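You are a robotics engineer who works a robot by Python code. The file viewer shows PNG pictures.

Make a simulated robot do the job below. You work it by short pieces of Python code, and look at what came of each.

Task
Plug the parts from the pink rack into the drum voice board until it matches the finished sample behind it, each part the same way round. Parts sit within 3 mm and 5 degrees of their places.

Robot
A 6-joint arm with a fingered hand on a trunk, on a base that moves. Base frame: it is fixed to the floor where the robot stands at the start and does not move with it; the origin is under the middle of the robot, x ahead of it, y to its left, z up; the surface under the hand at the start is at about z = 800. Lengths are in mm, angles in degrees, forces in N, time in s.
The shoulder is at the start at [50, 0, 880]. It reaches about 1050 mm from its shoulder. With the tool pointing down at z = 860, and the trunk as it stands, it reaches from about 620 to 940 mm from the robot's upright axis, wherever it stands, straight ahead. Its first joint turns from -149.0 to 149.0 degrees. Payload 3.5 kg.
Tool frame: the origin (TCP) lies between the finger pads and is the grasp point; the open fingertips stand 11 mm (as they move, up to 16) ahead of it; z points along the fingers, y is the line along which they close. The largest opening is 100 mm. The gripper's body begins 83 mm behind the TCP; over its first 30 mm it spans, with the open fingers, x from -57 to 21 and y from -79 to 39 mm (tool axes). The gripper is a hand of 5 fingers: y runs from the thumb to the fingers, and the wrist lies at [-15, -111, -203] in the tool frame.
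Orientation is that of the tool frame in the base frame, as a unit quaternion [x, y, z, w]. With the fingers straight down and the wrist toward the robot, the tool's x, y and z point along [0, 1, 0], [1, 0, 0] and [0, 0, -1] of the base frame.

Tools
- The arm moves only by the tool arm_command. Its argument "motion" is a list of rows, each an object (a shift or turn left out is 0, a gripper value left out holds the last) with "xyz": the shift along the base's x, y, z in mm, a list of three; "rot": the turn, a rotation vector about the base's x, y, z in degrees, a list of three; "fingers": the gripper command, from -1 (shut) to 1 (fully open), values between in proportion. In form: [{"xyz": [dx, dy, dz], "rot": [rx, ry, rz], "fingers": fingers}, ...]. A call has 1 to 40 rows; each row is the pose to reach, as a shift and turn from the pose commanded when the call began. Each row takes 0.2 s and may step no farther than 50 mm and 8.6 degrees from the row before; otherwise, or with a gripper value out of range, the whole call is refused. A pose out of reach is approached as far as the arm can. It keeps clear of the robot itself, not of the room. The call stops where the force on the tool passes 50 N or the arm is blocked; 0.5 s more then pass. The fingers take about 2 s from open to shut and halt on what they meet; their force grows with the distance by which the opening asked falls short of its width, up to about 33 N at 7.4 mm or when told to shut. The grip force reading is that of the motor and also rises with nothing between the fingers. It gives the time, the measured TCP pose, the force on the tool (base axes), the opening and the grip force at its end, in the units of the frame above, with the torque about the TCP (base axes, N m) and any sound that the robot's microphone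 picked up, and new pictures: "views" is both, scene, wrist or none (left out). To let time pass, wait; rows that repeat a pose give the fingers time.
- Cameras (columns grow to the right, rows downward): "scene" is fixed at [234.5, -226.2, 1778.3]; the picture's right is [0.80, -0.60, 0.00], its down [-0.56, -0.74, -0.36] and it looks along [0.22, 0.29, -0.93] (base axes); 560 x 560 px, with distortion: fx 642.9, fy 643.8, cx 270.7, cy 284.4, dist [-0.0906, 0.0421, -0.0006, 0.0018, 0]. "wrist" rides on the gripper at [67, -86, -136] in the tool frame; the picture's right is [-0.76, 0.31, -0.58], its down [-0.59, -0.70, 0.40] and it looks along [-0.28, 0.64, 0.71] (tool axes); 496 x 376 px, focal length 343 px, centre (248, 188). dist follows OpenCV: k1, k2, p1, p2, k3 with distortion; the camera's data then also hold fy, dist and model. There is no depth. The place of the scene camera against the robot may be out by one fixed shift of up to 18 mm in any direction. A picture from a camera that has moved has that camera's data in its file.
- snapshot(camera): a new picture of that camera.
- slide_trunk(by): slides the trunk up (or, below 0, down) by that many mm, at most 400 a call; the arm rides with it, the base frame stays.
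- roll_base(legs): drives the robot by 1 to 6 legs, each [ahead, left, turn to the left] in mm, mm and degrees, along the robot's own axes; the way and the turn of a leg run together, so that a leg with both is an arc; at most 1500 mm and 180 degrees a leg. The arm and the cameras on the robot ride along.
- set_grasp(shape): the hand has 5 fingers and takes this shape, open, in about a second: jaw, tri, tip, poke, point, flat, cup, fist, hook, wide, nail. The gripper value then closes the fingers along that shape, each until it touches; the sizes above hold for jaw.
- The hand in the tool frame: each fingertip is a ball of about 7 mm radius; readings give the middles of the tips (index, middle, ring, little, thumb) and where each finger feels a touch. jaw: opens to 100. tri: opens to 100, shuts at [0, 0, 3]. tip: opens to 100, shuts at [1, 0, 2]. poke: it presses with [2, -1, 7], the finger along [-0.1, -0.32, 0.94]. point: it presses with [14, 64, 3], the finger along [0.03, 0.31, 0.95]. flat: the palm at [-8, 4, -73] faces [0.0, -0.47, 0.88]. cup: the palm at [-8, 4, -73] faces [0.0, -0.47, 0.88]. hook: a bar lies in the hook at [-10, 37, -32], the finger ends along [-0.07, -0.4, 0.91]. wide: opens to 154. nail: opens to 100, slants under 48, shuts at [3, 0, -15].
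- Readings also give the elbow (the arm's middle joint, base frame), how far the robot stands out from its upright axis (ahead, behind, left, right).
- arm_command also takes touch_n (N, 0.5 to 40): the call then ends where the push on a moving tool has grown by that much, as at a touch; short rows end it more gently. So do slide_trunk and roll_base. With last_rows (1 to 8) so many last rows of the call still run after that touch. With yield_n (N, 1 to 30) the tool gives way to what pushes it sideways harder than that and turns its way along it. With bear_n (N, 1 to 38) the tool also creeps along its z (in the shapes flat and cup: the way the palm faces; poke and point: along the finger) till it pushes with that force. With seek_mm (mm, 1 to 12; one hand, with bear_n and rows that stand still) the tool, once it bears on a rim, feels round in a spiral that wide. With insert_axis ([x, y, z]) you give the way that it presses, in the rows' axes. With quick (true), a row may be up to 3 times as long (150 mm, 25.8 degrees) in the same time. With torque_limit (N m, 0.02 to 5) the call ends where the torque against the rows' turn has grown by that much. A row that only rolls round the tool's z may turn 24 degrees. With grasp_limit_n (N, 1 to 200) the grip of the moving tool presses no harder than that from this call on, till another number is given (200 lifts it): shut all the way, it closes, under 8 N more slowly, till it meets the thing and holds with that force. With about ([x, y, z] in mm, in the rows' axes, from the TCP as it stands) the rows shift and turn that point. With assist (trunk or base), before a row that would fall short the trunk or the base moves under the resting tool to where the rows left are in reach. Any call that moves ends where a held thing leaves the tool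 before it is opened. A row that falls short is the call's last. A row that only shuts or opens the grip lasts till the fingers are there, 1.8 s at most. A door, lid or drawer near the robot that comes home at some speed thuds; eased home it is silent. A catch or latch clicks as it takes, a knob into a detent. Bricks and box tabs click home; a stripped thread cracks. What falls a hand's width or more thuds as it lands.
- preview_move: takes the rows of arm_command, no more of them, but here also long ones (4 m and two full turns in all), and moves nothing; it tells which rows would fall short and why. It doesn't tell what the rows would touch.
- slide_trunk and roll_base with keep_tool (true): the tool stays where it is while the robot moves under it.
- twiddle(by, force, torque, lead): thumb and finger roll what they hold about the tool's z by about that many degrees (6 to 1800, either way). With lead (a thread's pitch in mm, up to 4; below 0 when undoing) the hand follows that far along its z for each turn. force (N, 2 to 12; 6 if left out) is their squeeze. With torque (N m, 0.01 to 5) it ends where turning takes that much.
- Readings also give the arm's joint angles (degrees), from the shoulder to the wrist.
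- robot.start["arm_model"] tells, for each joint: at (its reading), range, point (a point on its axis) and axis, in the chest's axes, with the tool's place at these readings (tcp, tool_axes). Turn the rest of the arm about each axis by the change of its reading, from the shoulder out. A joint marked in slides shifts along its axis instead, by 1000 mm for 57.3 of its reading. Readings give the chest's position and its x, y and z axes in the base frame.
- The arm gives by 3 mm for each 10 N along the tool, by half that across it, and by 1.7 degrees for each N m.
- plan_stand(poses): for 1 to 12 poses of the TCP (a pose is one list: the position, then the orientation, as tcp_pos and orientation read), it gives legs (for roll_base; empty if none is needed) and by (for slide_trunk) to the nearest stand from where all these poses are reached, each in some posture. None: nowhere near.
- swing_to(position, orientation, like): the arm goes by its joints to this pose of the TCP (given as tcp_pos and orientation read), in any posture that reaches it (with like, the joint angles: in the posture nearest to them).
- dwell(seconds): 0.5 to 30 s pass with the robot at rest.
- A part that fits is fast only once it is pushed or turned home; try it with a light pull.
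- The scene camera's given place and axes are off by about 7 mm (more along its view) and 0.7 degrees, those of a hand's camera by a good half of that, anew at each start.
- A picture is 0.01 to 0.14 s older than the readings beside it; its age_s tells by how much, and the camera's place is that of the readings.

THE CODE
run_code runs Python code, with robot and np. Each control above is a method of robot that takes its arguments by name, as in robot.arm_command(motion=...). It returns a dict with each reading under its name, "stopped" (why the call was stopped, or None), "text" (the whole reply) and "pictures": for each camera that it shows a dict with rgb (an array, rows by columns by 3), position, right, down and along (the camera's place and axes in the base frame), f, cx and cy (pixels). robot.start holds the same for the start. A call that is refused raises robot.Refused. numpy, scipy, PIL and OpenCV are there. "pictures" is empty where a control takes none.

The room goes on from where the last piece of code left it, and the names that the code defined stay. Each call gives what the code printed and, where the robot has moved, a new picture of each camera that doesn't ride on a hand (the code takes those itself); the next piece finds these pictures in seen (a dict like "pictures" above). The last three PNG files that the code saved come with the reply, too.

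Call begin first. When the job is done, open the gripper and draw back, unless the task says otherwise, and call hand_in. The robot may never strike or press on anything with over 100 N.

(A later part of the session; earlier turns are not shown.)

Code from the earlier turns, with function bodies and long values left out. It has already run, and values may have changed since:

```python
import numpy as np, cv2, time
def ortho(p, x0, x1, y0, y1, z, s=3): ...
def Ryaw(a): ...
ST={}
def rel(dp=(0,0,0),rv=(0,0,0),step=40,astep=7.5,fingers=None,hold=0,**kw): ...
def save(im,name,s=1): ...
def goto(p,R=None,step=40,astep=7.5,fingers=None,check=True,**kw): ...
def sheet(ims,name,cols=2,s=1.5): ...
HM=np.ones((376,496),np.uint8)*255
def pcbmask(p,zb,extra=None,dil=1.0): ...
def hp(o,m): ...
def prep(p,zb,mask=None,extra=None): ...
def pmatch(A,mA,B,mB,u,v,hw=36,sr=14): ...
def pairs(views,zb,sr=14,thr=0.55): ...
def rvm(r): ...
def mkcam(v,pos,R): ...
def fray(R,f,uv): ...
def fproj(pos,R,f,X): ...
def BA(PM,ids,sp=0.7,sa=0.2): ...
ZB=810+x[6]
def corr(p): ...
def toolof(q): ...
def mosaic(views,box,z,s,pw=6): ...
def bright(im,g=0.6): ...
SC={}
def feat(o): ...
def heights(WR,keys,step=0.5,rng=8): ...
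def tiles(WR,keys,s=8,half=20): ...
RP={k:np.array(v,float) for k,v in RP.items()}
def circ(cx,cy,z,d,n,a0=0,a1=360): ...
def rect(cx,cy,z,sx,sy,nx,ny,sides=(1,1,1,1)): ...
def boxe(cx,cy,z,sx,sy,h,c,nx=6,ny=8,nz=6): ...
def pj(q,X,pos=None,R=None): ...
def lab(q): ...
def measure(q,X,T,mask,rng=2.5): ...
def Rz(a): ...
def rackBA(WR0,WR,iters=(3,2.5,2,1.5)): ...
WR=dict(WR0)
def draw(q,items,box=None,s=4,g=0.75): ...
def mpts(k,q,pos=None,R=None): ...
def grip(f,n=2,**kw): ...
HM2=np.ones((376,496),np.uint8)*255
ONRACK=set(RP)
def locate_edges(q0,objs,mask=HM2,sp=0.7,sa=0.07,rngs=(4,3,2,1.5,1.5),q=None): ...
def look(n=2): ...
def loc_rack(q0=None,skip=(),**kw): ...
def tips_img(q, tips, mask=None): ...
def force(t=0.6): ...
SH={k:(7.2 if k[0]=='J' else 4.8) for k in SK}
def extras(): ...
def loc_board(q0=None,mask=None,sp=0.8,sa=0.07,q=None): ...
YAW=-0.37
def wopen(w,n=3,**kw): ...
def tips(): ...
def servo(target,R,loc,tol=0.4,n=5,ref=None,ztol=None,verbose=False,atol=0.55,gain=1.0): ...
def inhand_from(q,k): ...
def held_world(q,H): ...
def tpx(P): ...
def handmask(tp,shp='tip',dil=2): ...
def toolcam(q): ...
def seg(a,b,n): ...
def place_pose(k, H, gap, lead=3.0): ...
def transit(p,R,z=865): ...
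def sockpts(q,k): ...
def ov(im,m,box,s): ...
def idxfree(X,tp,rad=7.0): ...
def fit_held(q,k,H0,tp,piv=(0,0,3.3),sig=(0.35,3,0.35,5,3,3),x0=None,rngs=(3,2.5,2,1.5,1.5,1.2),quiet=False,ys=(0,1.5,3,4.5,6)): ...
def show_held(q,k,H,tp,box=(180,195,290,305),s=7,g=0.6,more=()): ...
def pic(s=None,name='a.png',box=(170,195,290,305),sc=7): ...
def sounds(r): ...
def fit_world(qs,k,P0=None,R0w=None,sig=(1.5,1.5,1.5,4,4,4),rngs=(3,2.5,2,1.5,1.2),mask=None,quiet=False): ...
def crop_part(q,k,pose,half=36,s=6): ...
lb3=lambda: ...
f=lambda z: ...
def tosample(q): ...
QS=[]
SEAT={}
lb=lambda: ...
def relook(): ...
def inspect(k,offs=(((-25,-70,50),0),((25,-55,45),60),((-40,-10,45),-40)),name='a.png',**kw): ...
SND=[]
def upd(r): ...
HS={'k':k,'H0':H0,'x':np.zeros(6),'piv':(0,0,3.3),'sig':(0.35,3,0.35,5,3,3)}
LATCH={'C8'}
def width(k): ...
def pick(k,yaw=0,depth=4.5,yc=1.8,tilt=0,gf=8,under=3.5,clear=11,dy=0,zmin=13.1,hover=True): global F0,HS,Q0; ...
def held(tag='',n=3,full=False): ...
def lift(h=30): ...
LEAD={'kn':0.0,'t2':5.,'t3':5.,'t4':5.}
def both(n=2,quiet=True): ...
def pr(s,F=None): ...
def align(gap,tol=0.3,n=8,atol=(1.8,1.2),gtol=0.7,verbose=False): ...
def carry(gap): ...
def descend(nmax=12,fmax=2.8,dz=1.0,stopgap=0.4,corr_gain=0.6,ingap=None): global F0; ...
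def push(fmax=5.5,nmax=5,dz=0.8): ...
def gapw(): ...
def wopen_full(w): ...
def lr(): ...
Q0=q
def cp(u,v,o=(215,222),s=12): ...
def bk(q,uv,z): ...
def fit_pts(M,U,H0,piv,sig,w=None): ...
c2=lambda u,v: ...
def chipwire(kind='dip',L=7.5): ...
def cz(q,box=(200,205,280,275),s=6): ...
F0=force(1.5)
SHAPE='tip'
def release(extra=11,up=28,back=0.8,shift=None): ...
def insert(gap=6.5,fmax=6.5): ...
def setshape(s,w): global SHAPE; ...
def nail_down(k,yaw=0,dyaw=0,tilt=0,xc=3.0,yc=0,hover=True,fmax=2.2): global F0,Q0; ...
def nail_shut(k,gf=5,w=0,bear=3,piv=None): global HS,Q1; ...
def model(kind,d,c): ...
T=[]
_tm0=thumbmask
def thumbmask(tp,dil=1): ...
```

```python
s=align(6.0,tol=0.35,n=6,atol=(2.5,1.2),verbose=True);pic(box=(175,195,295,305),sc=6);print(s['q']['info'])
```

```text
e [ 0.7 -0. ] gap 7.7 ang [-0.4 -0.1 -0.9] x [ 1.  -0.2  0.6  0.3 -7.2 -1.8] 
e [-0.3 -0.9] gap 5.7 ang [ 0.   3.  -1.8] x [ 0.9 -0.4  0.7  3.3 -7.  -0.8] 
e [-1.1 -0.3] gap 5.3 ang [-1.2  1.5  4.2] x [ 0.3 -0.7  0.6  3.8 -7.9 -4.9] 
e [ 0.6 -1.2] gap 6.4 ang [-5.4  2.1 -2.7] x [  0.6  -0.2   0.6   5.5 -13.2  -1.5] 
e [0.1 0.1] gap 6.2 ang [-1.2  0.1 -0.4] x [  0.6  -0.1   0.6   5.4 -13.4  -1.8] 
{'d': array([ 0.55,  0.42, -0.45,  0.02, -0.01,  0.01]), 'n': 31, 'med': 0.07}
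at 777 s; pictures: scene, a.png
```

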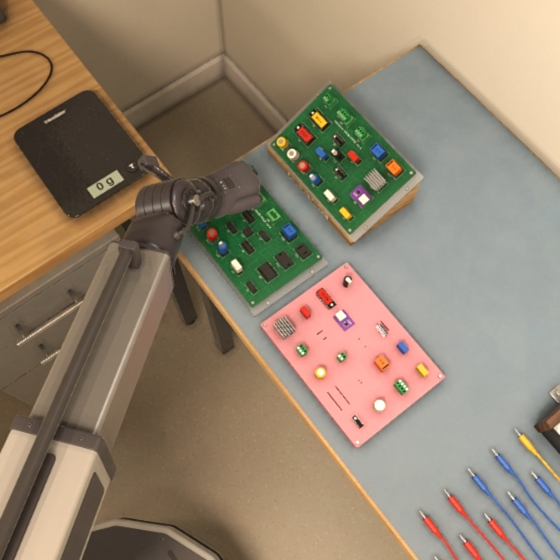

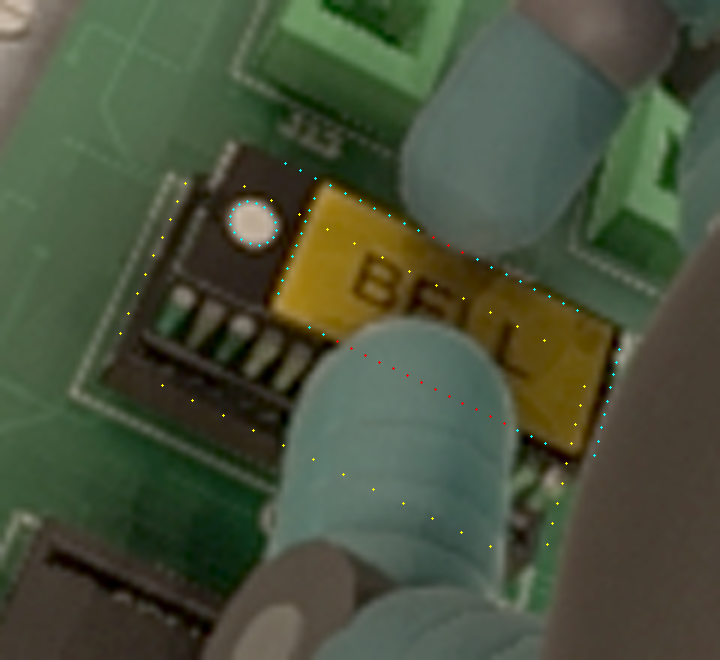

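```python
n0=len(SND);s=descend(nmax=9,fmax=2.5,ingap=3.5);pic(box=(175,195,295,305),sc=6);print(ST['r'].get('touch'))
```

```text
e [-0.   0.2] gap 6.3 ang [-1.5  0.8 -0.7] x [  0.7  -0.1   0.5   6.1 -13.6  -1.4] F [0.  0.6 0.9]
e [-0.   0.1] gap 4.4 ang [ 0.9  0.2 -1.5] x [  0.7   0.    0.6   5.3 -11.3  -0.5] F [0.7 0.8 0.3]
e [-0.1  0.5] gap 3.0 ang [ 2.3 -0.6 -1.6] x [ 0.7  0.2  1.1  4.6 -9.9 -0.4] F [ 0.4 -2.3  1.1]
e [-0.7  0.1] gap 2.0 ang [ 0.9 -0.7 -0.8] x [  0.9  -0.2   0.9   4.5 -11.3  -1.2] F [0.6 1.4 0.2]
e [-0.8  0.4] gap 1.4 ang [ 0.7 -0.5 -0.5] x [  1.   -0.3   0.6   4.7 -11.4  -1.4] F [0.  0.7 1.1]
e [-0.4  0.1] gap 0.7 ang [ 0.3  0.  -0.8] x [  0.8   0.1   0.9   5.2 -11.9  -1.2] F [-0.6  0.4  3.1]
[[-0.4, 9.1, -9.4], None, None, None, [0.4, -6.7, -7.4]]
at 789 s; pictures: scene, a.png
```

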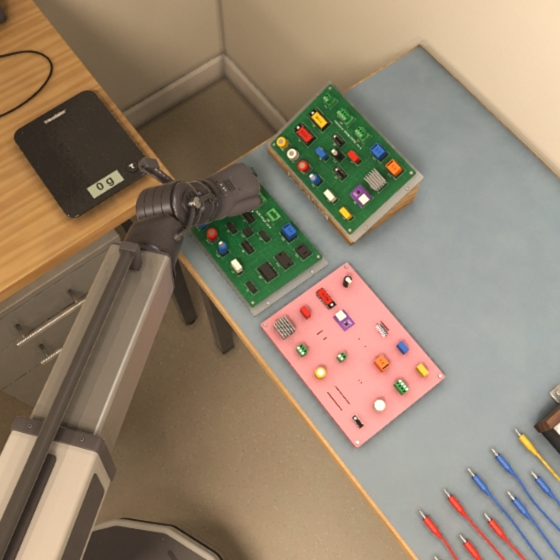

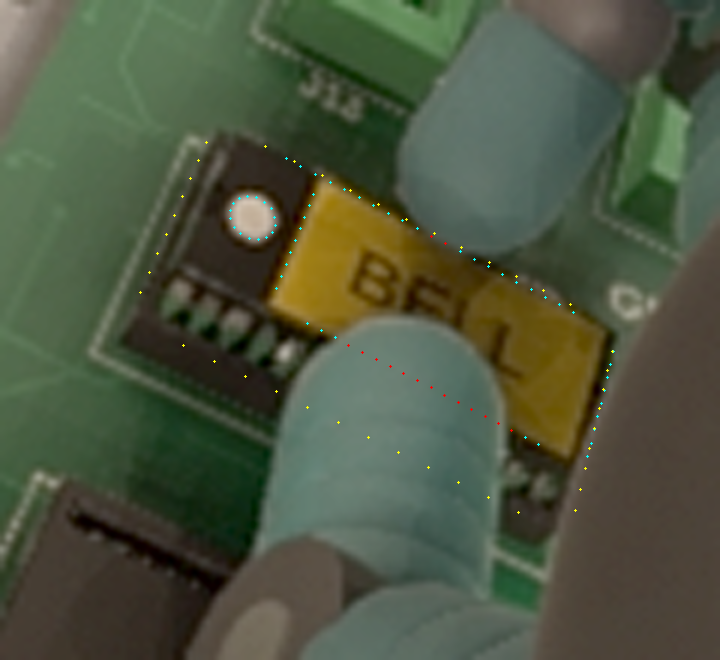

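```python
ok=push(5,3);print(ST['r'].get('touch'))
```

```text
***  789.6 heard: snap
e [-0.4  0. ] gap 0.2 ang [ 0.5  4.2 -0.8] x [  1.    0.5   0.5   9.4 -11.7  -0.8] F [-2.4  0.1  2.8]
[[-0.4, 9.0, -8.6], None, None, None, [0.5, -6.9, -7.8]]
at 791 s; pictures: scene
```

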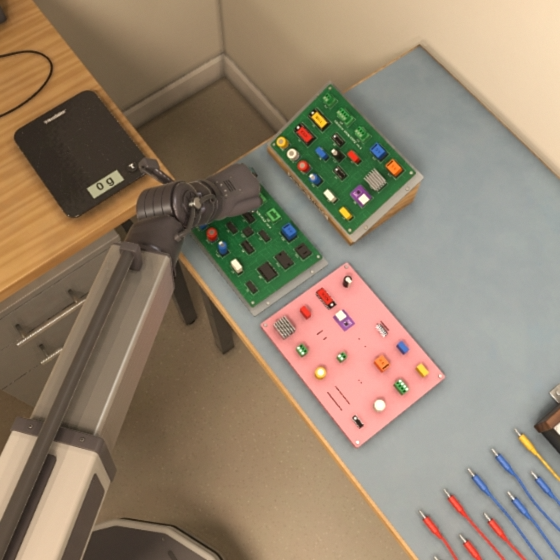

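```python
LATCH.add('U1');release(extra=11,shift=0,back=1.2)
setshape('tip',20)
pose,x,T=inspect('U1',offs=(((-15,-45,45),0),((15,-35,45),50)),name='b.png')
```

```text
open 25.8 shift 0 None [ 0.7 -0.5 -0.1]
placed U1 offset [-0.01  0.13  0.22] turn [-0.2  4.1 -1. ] sd [0.1 0.  0.2 0.7 0.4 0.4] 151 0.1
at 803 s; pictures: scene, b.png
```

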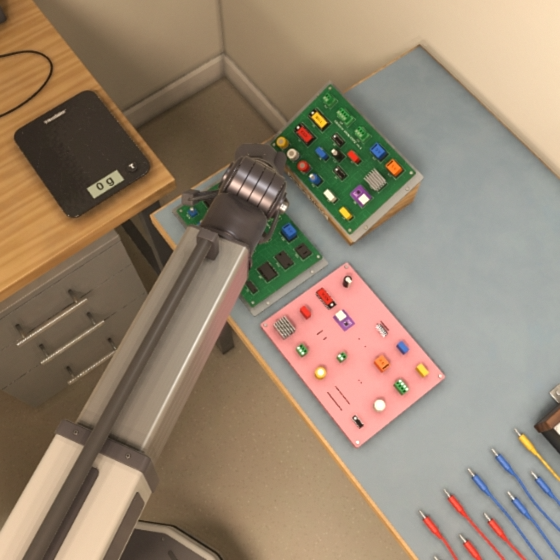

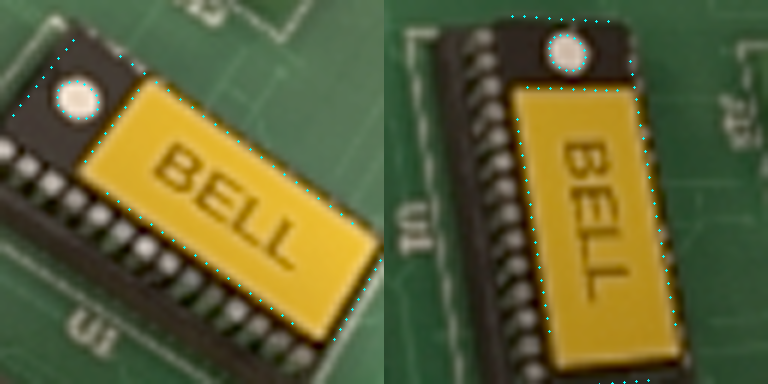

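```python
print('rack Q0');fit_world([Q0],'U1',P0=RP['U1'][:3],sig=(.5,.5,.3,4,4,4),mask=thumbmask(np.array([[3,20,-14],[3,-20,-14.]])) if 0 else HM2|255)
for i in(1,2,20,25): 
    print(i,end=' ');fit_world([WR[i]],'U2',P0=RP['U2'][:3],R0w=Rz(180+YAW),sig=(.5,.5,.3,4,4,4))
for kk in('U1','U2'):
    qs=[q for q in QS if (lambda u:25<u[0]<488 and 25<u[1]<368 and HM[int(u[1]),int(u[0])])(pj(q,np.r_[SC[kk],ZB+9][None])[0])]
    fit_world(qs,kk,P0=np.r_[SC[kk],ZB+SEAT['U1']],mask=HM)
o=bright(ortho(Q0,RP['U1'][0]-12,RP['U1'][0]+12,RP['U1'][1]-21,RP['U1'][1]+21,815.0,20),0.6).copy()
for a in range(-11,12,1): cv2.line(o,(0,240+a*20),(10 if a%5 else 25,240+a*20),(0,255,255),1)
for a in range(-20,21,1): cv2.line(o,(420+a*20,0),(420+a*20,10 if a%5 else 25),(0,255,255),1)
save(o,'a.png')
```

```text
rack Q0
placed U1 offset [ 0.07  0.21 -0.2 ] turn [3.6 4.1 1.9] sd [0.2 0.1 0.3 0.4 0.5 0.4] 82 0.17
1 placed U2 offset [-0.18  0.01 -0.08] turn [-0.1  1.2  0. ] sd [0.2 0.1 0.3 0.7 0.7 0.5] 82 0.05
2 placed U2 offset [-0.19 -0.01 -0.06] turn [0.6 1.4 0.3] sd [0.2 0.1 0.3 1.6 0.8 0.9] 73 0.05
20 placed U2 offset [-0.12 -0.02 -0.02] turn [ 0.2  1.6 -0.1] sd [0.1 0.1 0.3 0.5 1.  0.3] 82 0.09
25 placed U2 offset [-0.12  0.03 -0.07] turn [-1.3  4.9 -0.7] sd [0.1 0.1 0.3 1.  0.8 0.4] 82 0.11
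placed U1 offset [ 0.2   0.07 -0.29] turn [0.9 3.3 0.4] sd [0.  0.  0.1 0.5 0.7 0.2] 239 0.22
placed U2 offset [-0.25  0.09  0.3 ] turn [-0.6  4.7 -0.9] sd [0.  0.  0.1 0.7 0.8 0.3] 144 0.13
at 803 s; pictures: a.png
```

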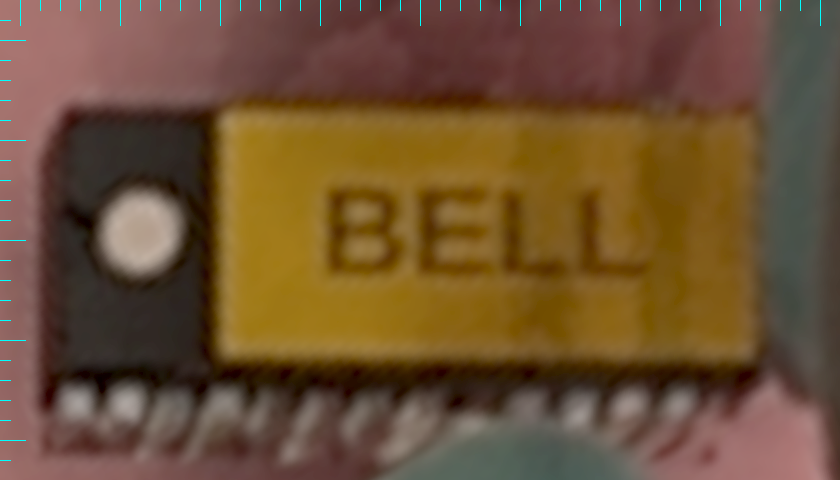

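```python
_model3=model
def model(kind,d,c):
    if kind=='big':
        E=rect(0,0,0,13.0,d[1],6,14,(0,0,c[1]<20,c[1]>-20))+rect(0,0,-3.7,13.0,d[1],6,8,(0,0,c[1]>35,c[1]<-35))+[circ(0,d[4],0.1,d[3],16)]+rect(0,d[7],0.1,12.55,d[6],6,12,(1,1,1,0))
        return np.vstack([e[0] for e in E]),np.vstack([e[1] for e in E])
    return _model3(kind,d,c)
fit_world([Q0],'U1',P0=RP['U1'][:3],sig=(.5,.5,.3,4,4,4),mask=HM2|255)
qs=[q for q in QS if (lambda u:25<u[0]<488 and 25<u[1]<368 and HM[int(u[1]),int(u[0])])(pj(q,np.r_[SC['U1'],ZB+9][None])[0])];fit_world(qs,'U1',P0=np.r_[SC['U1'],ZB+SEAT['U1']],mask=HM)
# swap names: the front-row chip goes to U3, the tipped one to U4
RP['U3']=RP['U4'].copy();ONRACK.discard('U4');ONRACK.add('U3')
k='U3';transit(np.r_[RP[k][:2]-[0,3],860],Ryaw(0));setshape('nail',16)
q=nail_down(k,xc=2.5);a=draw(q,[(mpts(k,q)[0],(0,255,255))],(180,195,290,305),6,0.6)
nail_shut(k);HS['piv']=(-0.5,0,-8.7);HS['sig']=(0.5,1,0.5,5,15,3);b=held('shut');sheet([a,b],'a.png',s=0.8)
```

```text
placed U1 offset [ 0.18  0.25 -0.15] turn [4.  1.  2.4] sd [0.2 0.1 0.3 0.4 0.5 0.3] 79 0.13
placed U1 offset [0.11 0.05 0.03] turn [-0.1  0.4 -0.1] sd [0.  0.  0.1 0.5 0.8 0.2] 219 0.16
down [ 0.12 -0.09  0.05] [0.3 1.  4. ] [[6.4, 14.0, -5.8], None, None, None, None]
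2.0 5.1 [  4.1   7.1 -16.5   2.7  -9.4 -16.3] [[3.8, 4.1, -11.8], None, None, None, [1.4, -4.0, -11.0]] [-0.4  0.4  2.1]
H0 [  2.6   0.8 -11.1]
held U3 x [ 0.37 -0.33  0.51 -0.07  3.86 -0.9 ] sd [0.24 0.33 0.45 2.36 2.01 1.44] n 28 med 0.13 score 23.4
at 832 s; pictures: scene, a.png
```

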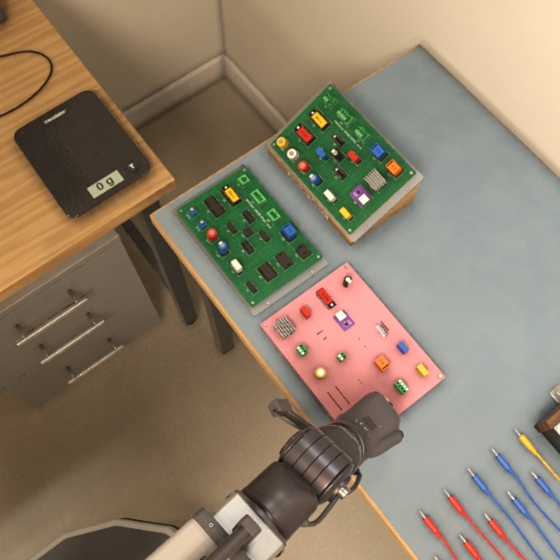

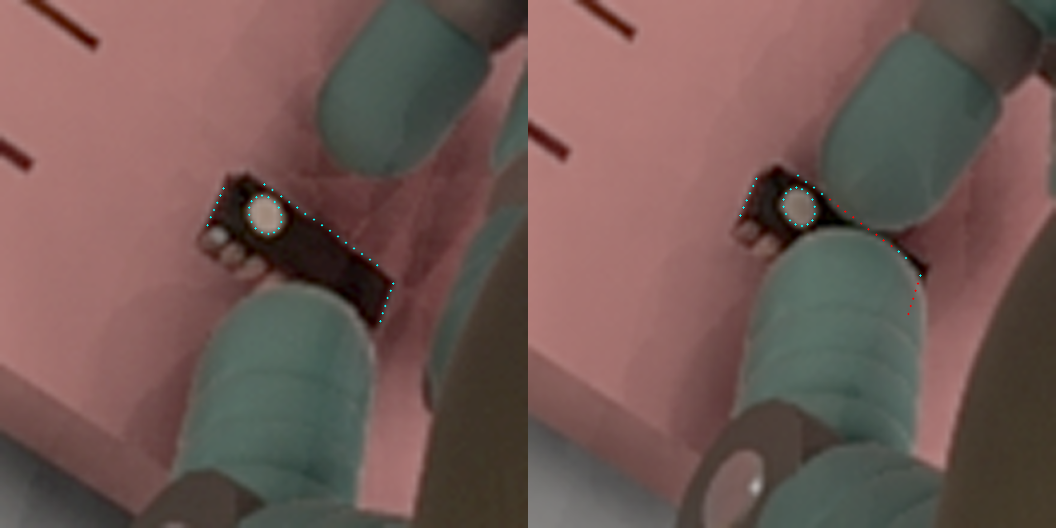

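```python
T=[]
for d in(1.5,1.5,0,0):
    if d: rel((0,0,d))
    else: upd(robot.dwell(seconds=3))
    T.append(held());print(ST['r']['gripper_force'],tips().ravel(),ST['r'].get('touch'),(np.array(ST['r']['wrist_force'])-F0).round(1))
sheet([T[1],T[3]],'a.png',s=0.8)
```

```text
held U3 x [ 0.39 -0.3   0.52  0.21  4.06 -1.2 ] sd [0.22 0.32 0.43 2.35 1.52 1.17] n 30 med 0.12 score 23.8
5.1 [  4.1   7.1 -16.5   2.7  -9.4 -16.3] [[3.3, 3.4, -11.8], None, None, None, [1.4, -4.3, -11.8]] [-0.1 -0.8  2.4]
held U3 x [ 0.23 -0.22  0.35  0.06 -0.31 -3.56] sd [0.22 0.3  0.42 2.44 1.29 0.99] n 33 med 0.15 score 25.9
5.2 [  4.1   7.1 -16.5   2.3  -9.9 -15.9] [[0.8, 4.3, -9.8], None, None, None, [-0.9, -4.4, -8.3]] [-0.4 -0.9 -0.1]
held U3 x [ 0.6  -0.31  0.57  0.58 -0.23 -3.7 ] sd [0.21 0.3  0.42 2.48 1.26 0.96] n 33 med 0.18 score 25.0
5.3 [  5.6   6.8 -16.2   2.7 -10.  -16.1] [[1.6, 3.9, -9.9], None, None, None, [-0.1, -3.7, -9.1]] [-0.6 -0.6 -0.7]
held U3 x [ 0.61 -0.33  0.56  0.09 -0.12 -3.59] sd [0.21 0.3  0.42 2.47 1.24 0.95] n 33 med 0.19 score 25.3
5.3 [  5.6   6.8 -16.2   2.7 -10.  -16.1] [[1.0, 4.0, -10.4], None, None, None, [0.4, -4.5, -9.6]] [-0.7 -0.8 -0.8]
at 840 s; pictures: scene, a.png
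```

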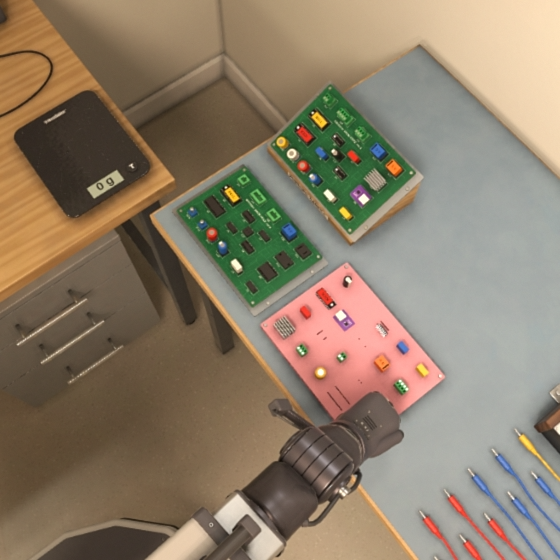

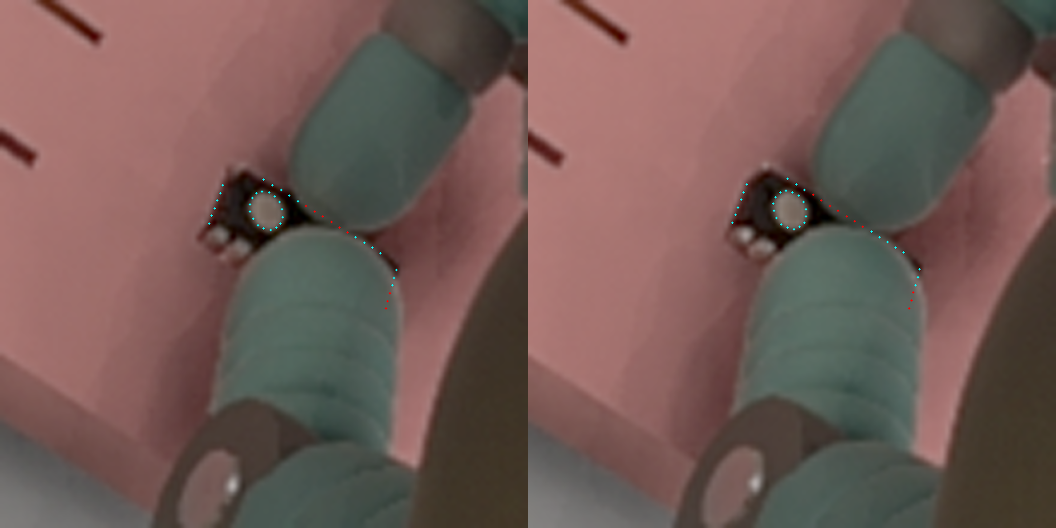

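```python
T=[]
for d in(2,3,3,0,5,0):
    if d: rel((0,0,d),step=3)
    else: upd(robot.dwell(seconds=3))
    T.append(held());print(ST['r']['gripper_force'],ST['r'].get('touch'))
ONRACK.discard('U3')
sheet([T[2],T[5]],'a.png',s=0.9)
```

```text
held U3 x [ 0.57 -0.5   0.53 -0.16 -3.53 -2.16] sd [0.21 0.3  0.42 2.51 1.3  0.96] n 34 med 0.17 score 24.7
4.6 [[1.1, 3.6, -9.8], None, None, None, [-0.4, -4.1, -8.3]]
held U3 x [ 0.51 -0.45  0.52 -0.32 -4.1  -2.39] sd [0.22 0.3  0.42 2.54 1.29 0.97] n 34 med 0.18 score 23.8
5.3 [[-0.1, 4.4, -8.1], None, None, None, [0.3, -4.2, -9.5]]
held U3 x [ 0.43 -0.35  0.54  0.43 -4.35 -2.97] sd [0.22 0.31 0.42 2.56 1.23 0.96] n 33 med 0.23 score 22.4
5.2 [[0.4, 3.5, -8.9], None, None, None, [0.4, -3.8, -8.9]]
held U3 x [  0.74  -0.95   0.69  -4.26 -11.25  -0.21] sd [0.2  0.29 0.4  3.29 1.52 1.03] n 37 med 0.22 score 22.5
5.2 [[0.0, 3.5, -9.4], None, None, None, [0.0, -3.7, -7.0]]
held U3 x [  0.6   -0.86   0.59  -3.6  -10.03  -0.17] sd [0.19 0.3  0.4  2.81 1.46 1.04] n 32 med 0.22 score 24.6
5.1 [[0.1, 3.3, -9.0], None, None, None, [-0.1, -4.3, -7.0]]
held U3 x [ 0.61 -0.87  0.59 -3.7  -9.99 -0.1 ] sd [0.19 0.3  0.4  2.82 1.47 1.04] n 32 med 0.23 score 24.5
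5.4 [[-0.1, 3.9, -8.7], None, None, None, [-1.8, -4.6, -6.8]]
at 852 s; pictures: scene, a.png
```

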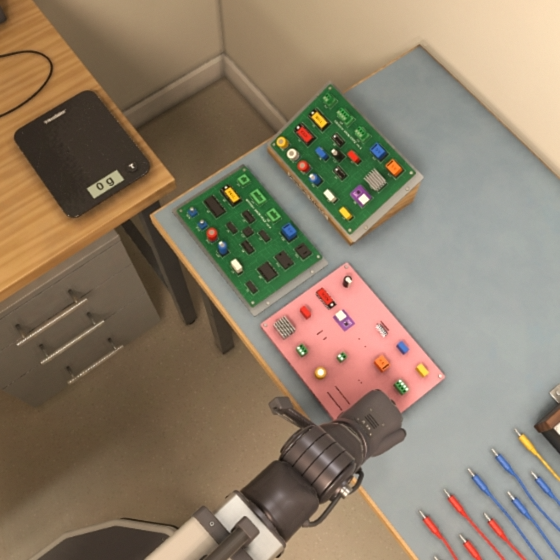

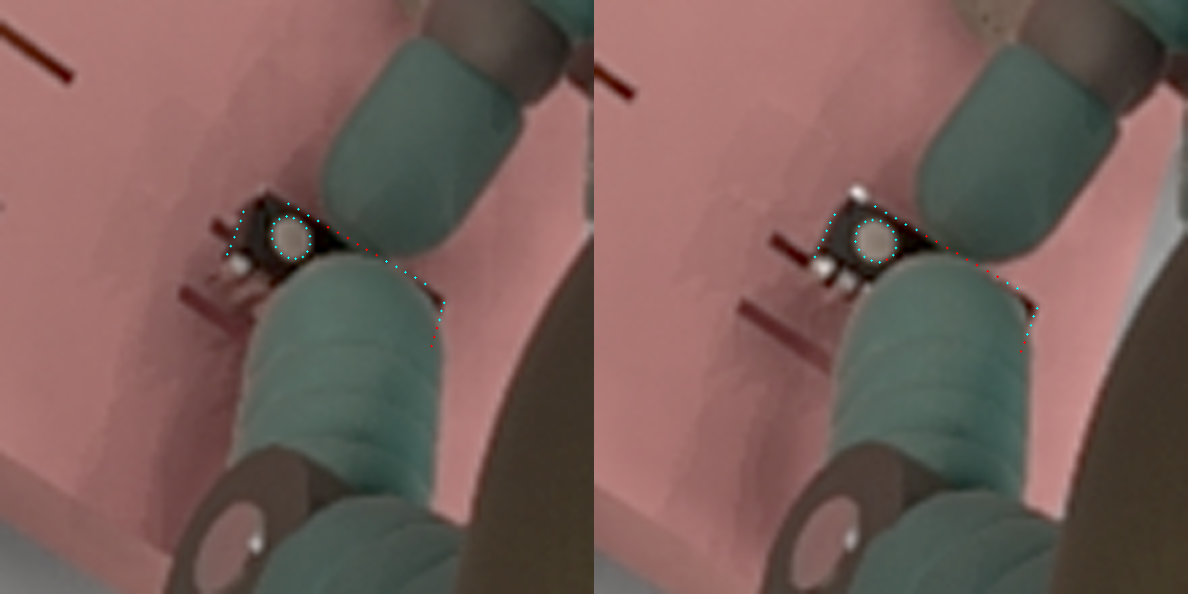

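```python
k='U3';T_,Rt_,ref=place_pose(k,HS['H'],17,4.3)
transit(T_-Rt_@ref,Rt_)
for i in range(2): s=both(3,quiet=False);pr(s);upd(robot.dwell(seconds=1.5))
pic(box=(190,205,280,295),sc=9);print(ST['r'].get('touch'))
```

```text
held U3 x [  0.29  -0.59   0.32  -1.6  -19.46   1.9 ] sd [0.22 0.32 0.4  2.67 2.73 1.55] n 33 med 0.16 score 26.0
e [1.5 0.7] gap 16.9 ang [-9.4  2.2 -1.5] x [  0.3  -0.6   0.3  -1.6 -19.5   1.9] 
held U3 x [  0.33  -0.23   0.57  -1.33 -15.64  -1.55] sd [0.23 0.31 0.42 2.72 2.08 1.29] n 28 med 0.12 score 22.8
e [1.2 0.6] gap 16.4 ang [-5.9  2.5  1.8] x [  0.3  -0.2   0.6  -1.3 -15.6  -1.5] 
[[-1.1, 5.1, -7.6], None, None, None, [-0.7, -2.9, -8.2]]
at 861 s; pictures: scene, a.png
```

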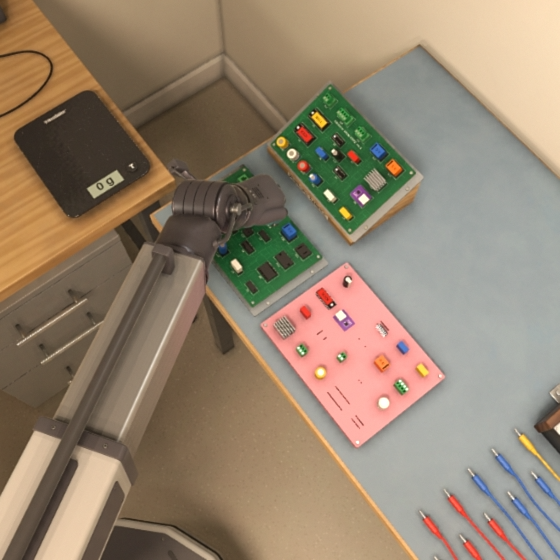

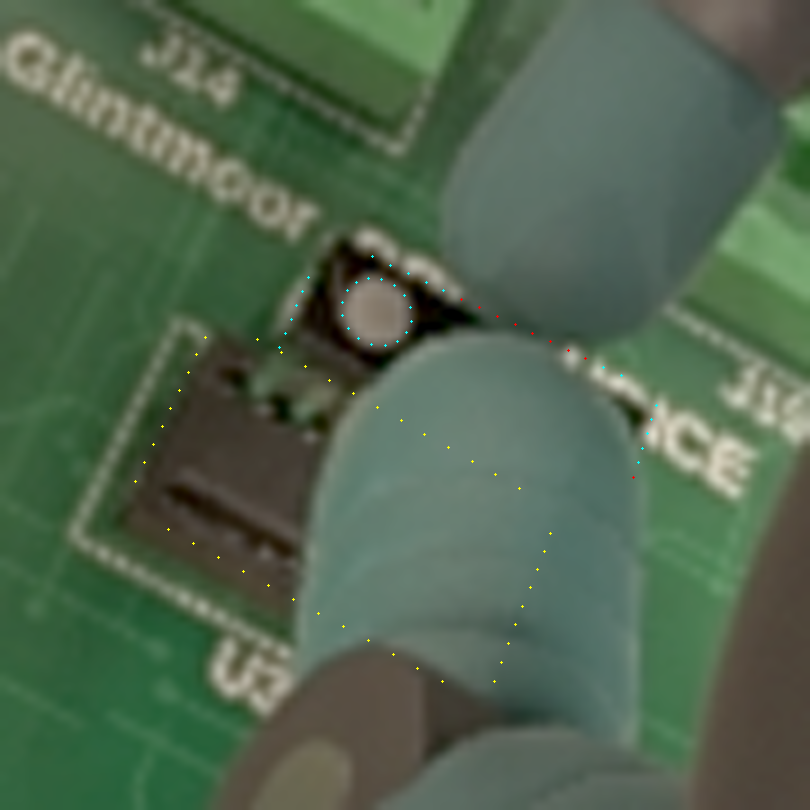

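```python
ONRACK.discard('RV19')
def rebase(x,sig):
    # fold a fit into the prior mean
    piv=np.array(HS['piv'],float);H0=HS['H0'];x=np.array(x,float)
    HS['H0']=(piv+x[:3]+rvm(x[3:])@(H0[0]-piv)-[0,2,0],rvm(x[3:])@H0[1]);HS['piv']=piv+x[:3]-[0,2,0];HS['x']=np.array([0,2,0,0,0,0.]);HS['sig']=sig
rebase([0.35,-0.4,0.5,-1.5,-17,-0.5],(0.4,0.7,0.3,2,6,1.5))
s=align(10,tol=0.7,n=2,atol=(4,3),gtol=1.5,verbose=True)
s=align(6.5,tol=0.35,n=6,atol=(5,2.5),verbose=True);pic(box=(190,205,280,295),sc=9)
```

```text
e [0.9 0.2] gap 16.4 ang [-6.2  3.7  1.2] x [-0.4  1.9  0.   1.4  1.  -0.2] 
e [0.5 0.7] gap 10.5 ang [ 0.2 -0.1 -0.6] x [-0.4  1.7 -0.   0.   2.3  0.5] 
e [-0.3 -0. ] gap 9.9 ang [-1.4  0.1  0.3] x [-0.5  1.3  0.   0.5  0.7 -0.3] 
e [-0.4  0.1] gap 10.0 ang [-0.9 -0.1  0.4] x [-0.4  1.1  0.   0.3  1.1 -0.4] 
e [-0.   0.4] gap 5.6 ang [-1.1 -0.2  0.2] x [-0.4  1.1  0.   0.2  1.  -0.2] 
e [-0.2  0. ] gap 7.0 ang [-1.1 -0.2  0. ] x [-0.5  1.1  0.   0.2  1.  -0. ]
at 866 s; pictures: scene, a.png
```

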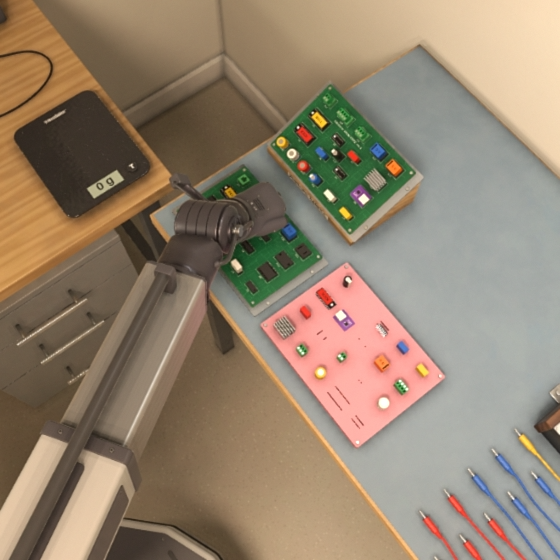

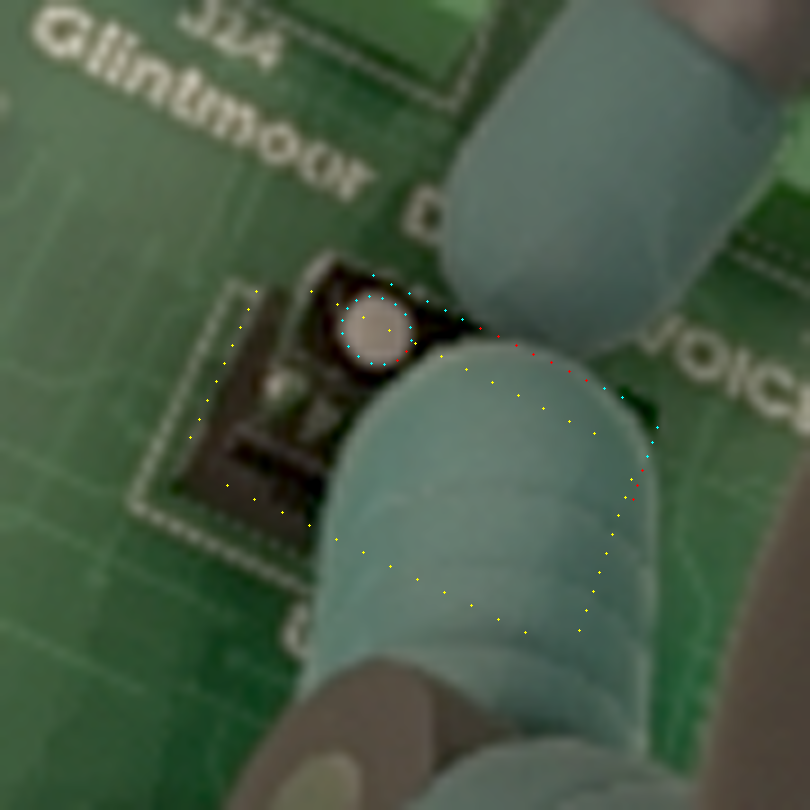

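```python
n0=len(SND);s=descend(nmax=10,fmax=2.3,ingap=3.5,dz=0.9);pic(box=(190,205,280,295),sc=7);print(ST['r'].get('touch'))
```

```text
e [-0.2 -0.3] gap 6.3 ang [-0.9 -0.4  0.2] x [-0.4  1.1  0.   0.1  1.1 -0.2] F [0.7 0.6 1.8]
e [0.2 0.1] gap 5.0 ang [-1.1 -0.1  0.2] x [-0.4  1.1  0.   0.3  1.1 -0.2] F [0.1 0.3 1.4]
e [ 0.  -0.5] gap 4.7 ang [-5.  -1.6 -0.6] x [ 0.2  1.1  0.1 -1.4 -2.9  0.2] F [ 0.8 -0.1  1.2]
e [0.8 0.4] gap 4.0 ang [-3.   0.4  0.8] x [ 0.1  2.2  0.   0.9 -1.1 -0.6] F [ 1.7 -0.6  4.8]
[[1.3, 5.1, -8.9], None, None, None, [-0.6, -2.9, -8.5]]
at 875 s; pictures: scene, a.png
```

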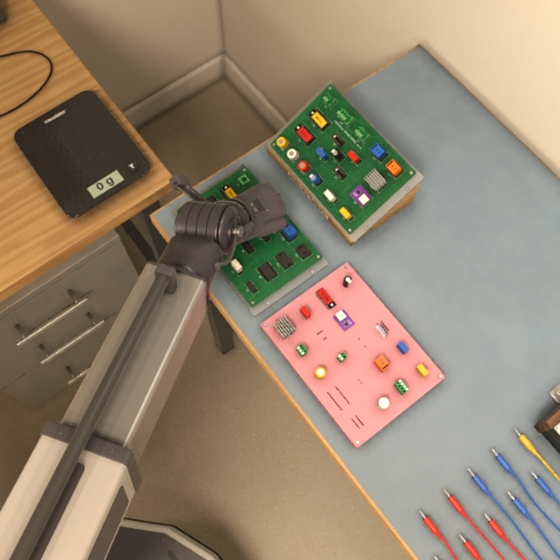

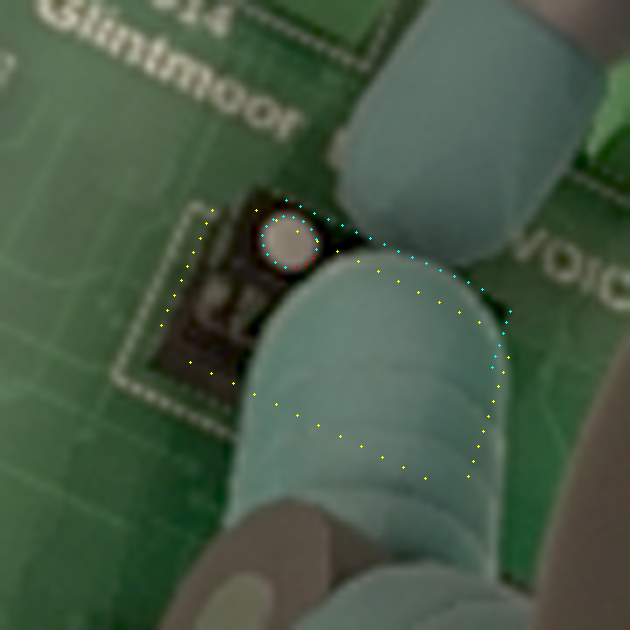

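```python
def slotpts(q,k,px,L):
    tw,Rt=toolof(q);X=np.vstack([seg((s*px,-L*1.31,0),(s*px,L*1.31,0),8)[0] for s in(-1,1)])@Rz(YAW).T+np.r_[SC[k],ZB+SH[k]-0.2];return ((X-tw)@Rt,(255,255,0))
def pinpic(s,n=8,px=3.81,L=10,box=(205,222,255,272),sc=14):
    q=s['q'];H=s['H'];X=np.array([(-px,(i-(n-1)/2)*2.54,z) for i in range(n) for z in(-1.5,-8.5)])@H[1].T+H[0]
    return np.hstack([draw(toolcam(q),[],box,sc,0.42),draw(toolcam(q),[(X,(0,255,255)),slotpts(q,HS['k'],px,L)],box,sc,0.42)])
s=both(10);pr(s);a=pinpic(s)
rel((0,0,2.0));print(force()-F0);s=both(10);pr(s);b=pinpic(s);sheet([a,b],'a.png',cols=1,s=1)
```

```text
e [0.6 0.4] gap 4.0 ang [-2.6  0.1 -0.1] x [ 0.1  2.   0.   0.4 -0.6  0.2] 
[-0.7 -0.6  0.9]
e [0.6 0.9] gap 5.0 ang [-0.1 -0.9 -1.9] x [ 0.1  1.6  0.1 -1.   2.1  1.6]
at 877 s; pictures: scene, a.png
```

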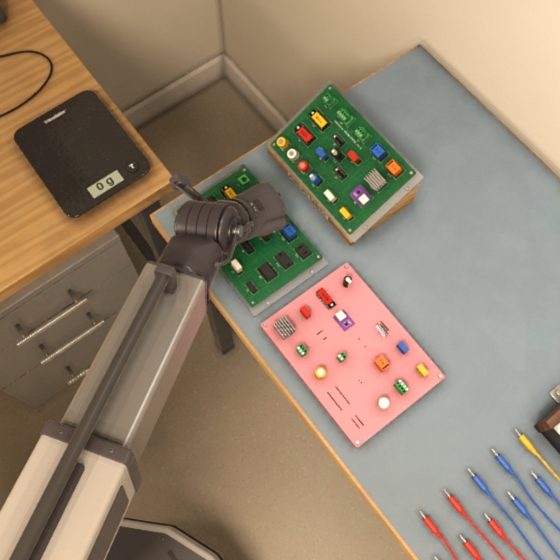

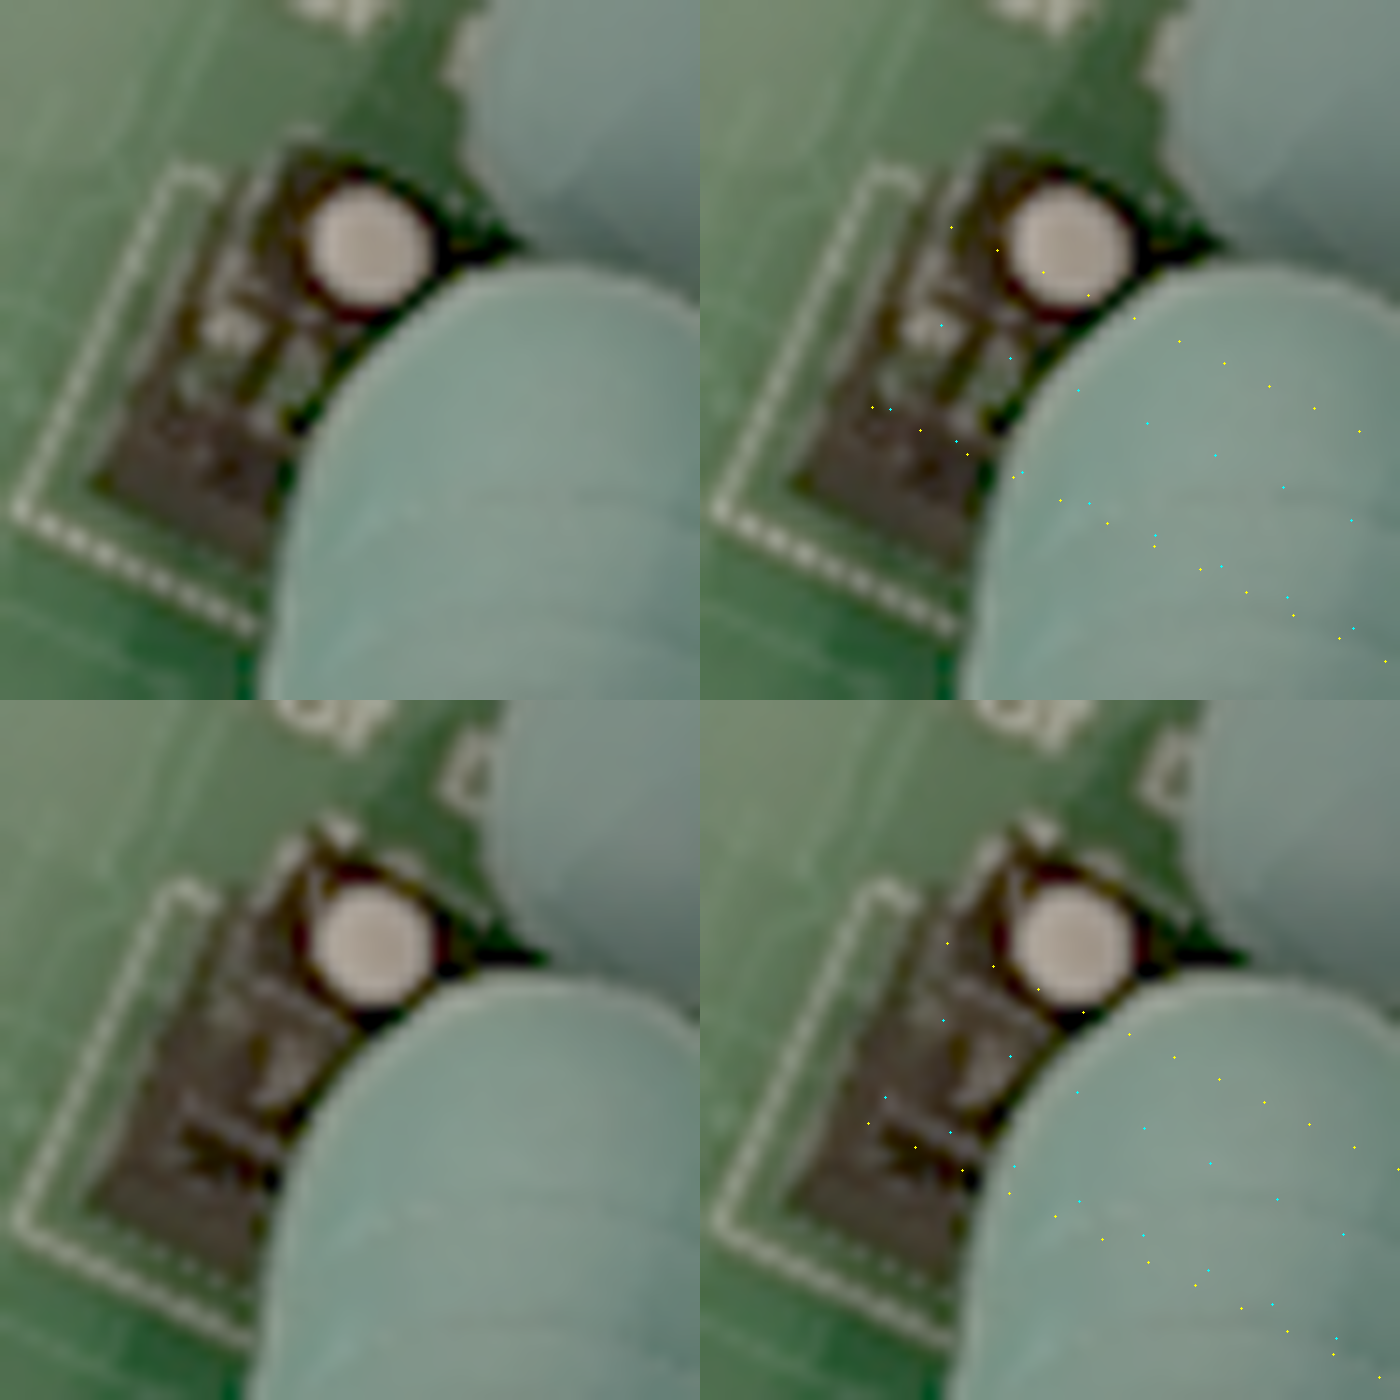

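```python
s=align(5.6,tol=0.3,n=6,atol=(6,3),gtol=0.6,verbose=True)
s=descend(nmax=8,fmax=2.3,ingap=3.5,dz=0.9,corr_gain=0.8);save(pinpic(s,sc=10),'a.png');print(ST['r'].get('touch'))
```

```text
e [0.6 1. ] gap 5.0 ang [ 0.3 -0.8 -1.3] x [ 0.1  1.6  0.  -0.7  2.4  1. ] 
e [ 0.1 -0.9] gap 5.6 ang [-3.3 -1.3 -0.8] x [ 0.1  2.1 -0.  -1.2 -1.2  0.5] 
e [-0.5 -0.2] gap 5.1 ang [-3.6  0.7  0.5] x [-0.1  2.3 -0.   1.2 -1.5 -0.2] 
e [-0.9 -0.5] gap 5.0 ang [-5.2  0.7  0.4] x [-0.2  1.9 -0.1  1.1 -3.2 -0.1] 
e [-0.2  0.2] gap 5.4 ang [-3.5  0.6  0.4] x [-0.3  1.3  0.   1.  -1.5 -0.2] 
e [-0.3  0. ] gap 4.1 ang [-2.   0.2  0.1] x [-0.3  1.2  0.1  0.6  0.1 -0. ] F [-0.4 -0.6 -0.3]
e [-0.9 -0.2] gap 3.1 ang [-4.8 -0.7 -0.2] x [-0.3  0.7  0.  -0.4 -2.6  0.2] F [-1.5 -0.6  2. ]
e [-1.   0.6] gap 3.1 ang [-0.8 -0.4 -0.2] x [ 0.2  0.6  0.3 -0.1  1.3  0.1] F [-1.6 -2.5  1.6]
e [-0.3  0.3] gap 2.4 ang [-1.7  0.7  0.3] x [-0.4  0.7  0.1  1.1  0.2 -0. ] F [-3.5 -1.2  1.5]
e [-0.3  0.5] gap 2.0 ang [-0.1  0.3 -0.2] x [-0.3  0.9  0.1  0.6  1.8  0.3] F [-1.4 -2.8  3.1]
[[-0.4, 3.5, -9.0], None, None, None, [-0.7, -3.9, -8.5]]
at 892 s; pictures: scene, a.png
```

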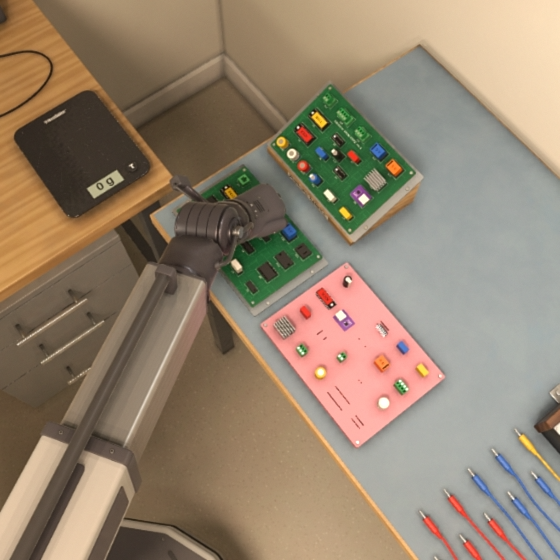

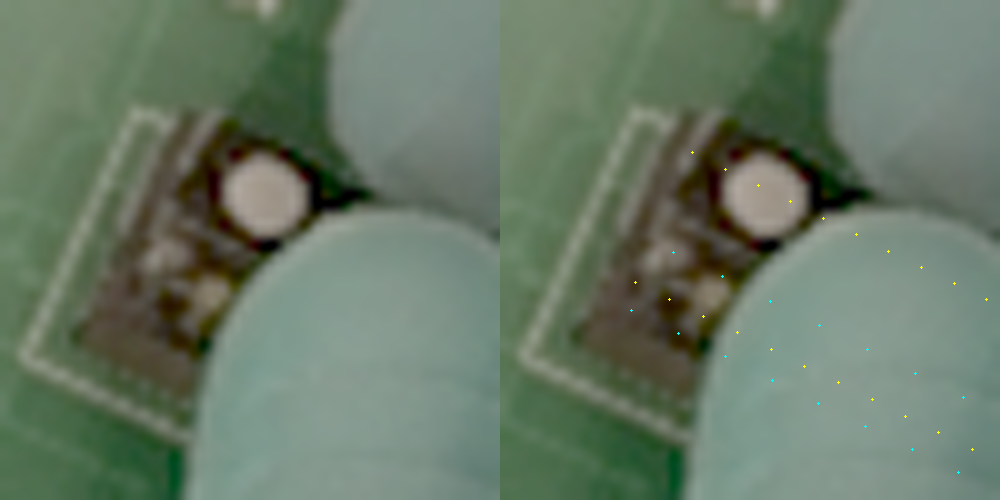

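```python
def comply(nmax=6,fmax=5.5,dz=0.7,k_=0.2):
    n0=len(SND);s=HS['s'];F=s.get('F',np.zeros(3))
    for i in range(nmax):
        lat=np.where(abs(F[:2])>1.0,np.clip(F[:2]*k_,-0.7,0.7),0)
        rel(np.r_[lat,-dz]);F=force(1.0)-F0;s=both();pr(s,F);s['F']=F
        if len(SND)>n0 or F[2]>fmax or s['gap']<-1.8: break
    ok=any('snap' in l for t,l in SND[n0:])
    if ok: LATCH.add(HS['k'])
    return ok
print(comply(7));print(ST['r'].get('touch'))
```

```text
e [-0.2  0.3] gap 1.2 ang [ 0.2  0.  -0.4] x [-0.3  1.   0.1  0.3  2.3  0.4] F [-1.9 -0.9  2. ]
***  893.8 heard: snap
e [-0.4 -0.2] gap 1.1 ang [-1.1 -0.5 -0.7] x [-0.4  1.1  0.  -0.4  1.   0.5] F [-2.  -1.5  2.9]
True
[[-0.7, 4.2, -9.3], None, None, None, [-1.2, -4.5, -8.3]]
at 895 s; pictures: scene
```

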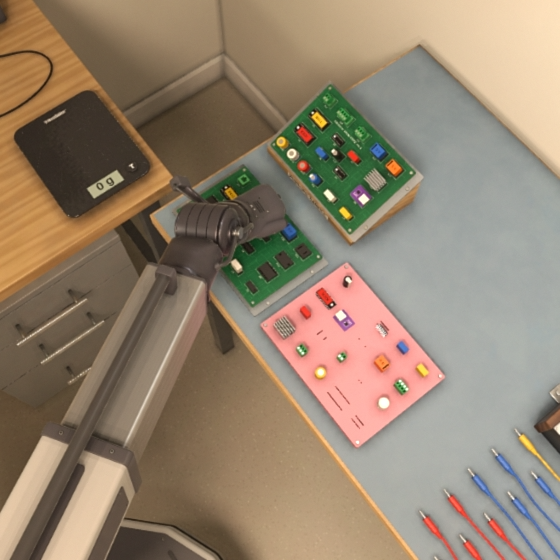

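```python
release(extra=10,shift=0,back=1.0)
setshape('tip',20)
qs=[]
for o,a in(((-15,-45,45),0),((15,-35,45),50),((-35,5,45),-35)):
    goto(np.r_[SC['U3'],ZB]+o,Ryaw(a),step=25);qs.append(loc_board(look(3)))
pose,x=fit_world(qs,'U3',P0=np.r_[SC['U3'],ZB+SEAT['U3']]);p1,x1=fit_world(qs,'U1',P0=np.r_[SC['U1'],ZB+SEAT['U1']])
sheet([crop_part(q,'U3',pose,32,6) for q in qs],'a.png',cols=3,s=1)
```

```text
open 18.5 shift 0 None [-0.4 -0.5 -0.1]
placed U3 offset [ 0.07 -0.05  0.18] turn [ 0.2 -1.6  0.6] sd [0.1 0.  0.1 0.8 2.  0.6] 113 0.12
placed U1 offset [0.17 0.   0.12] turn [ 0.4  0.2 -0.5] sd [0.  0.  0.1 0.3 0.4 0.2] 224 0.1
at 911 s; pictures: scene, a.png
```

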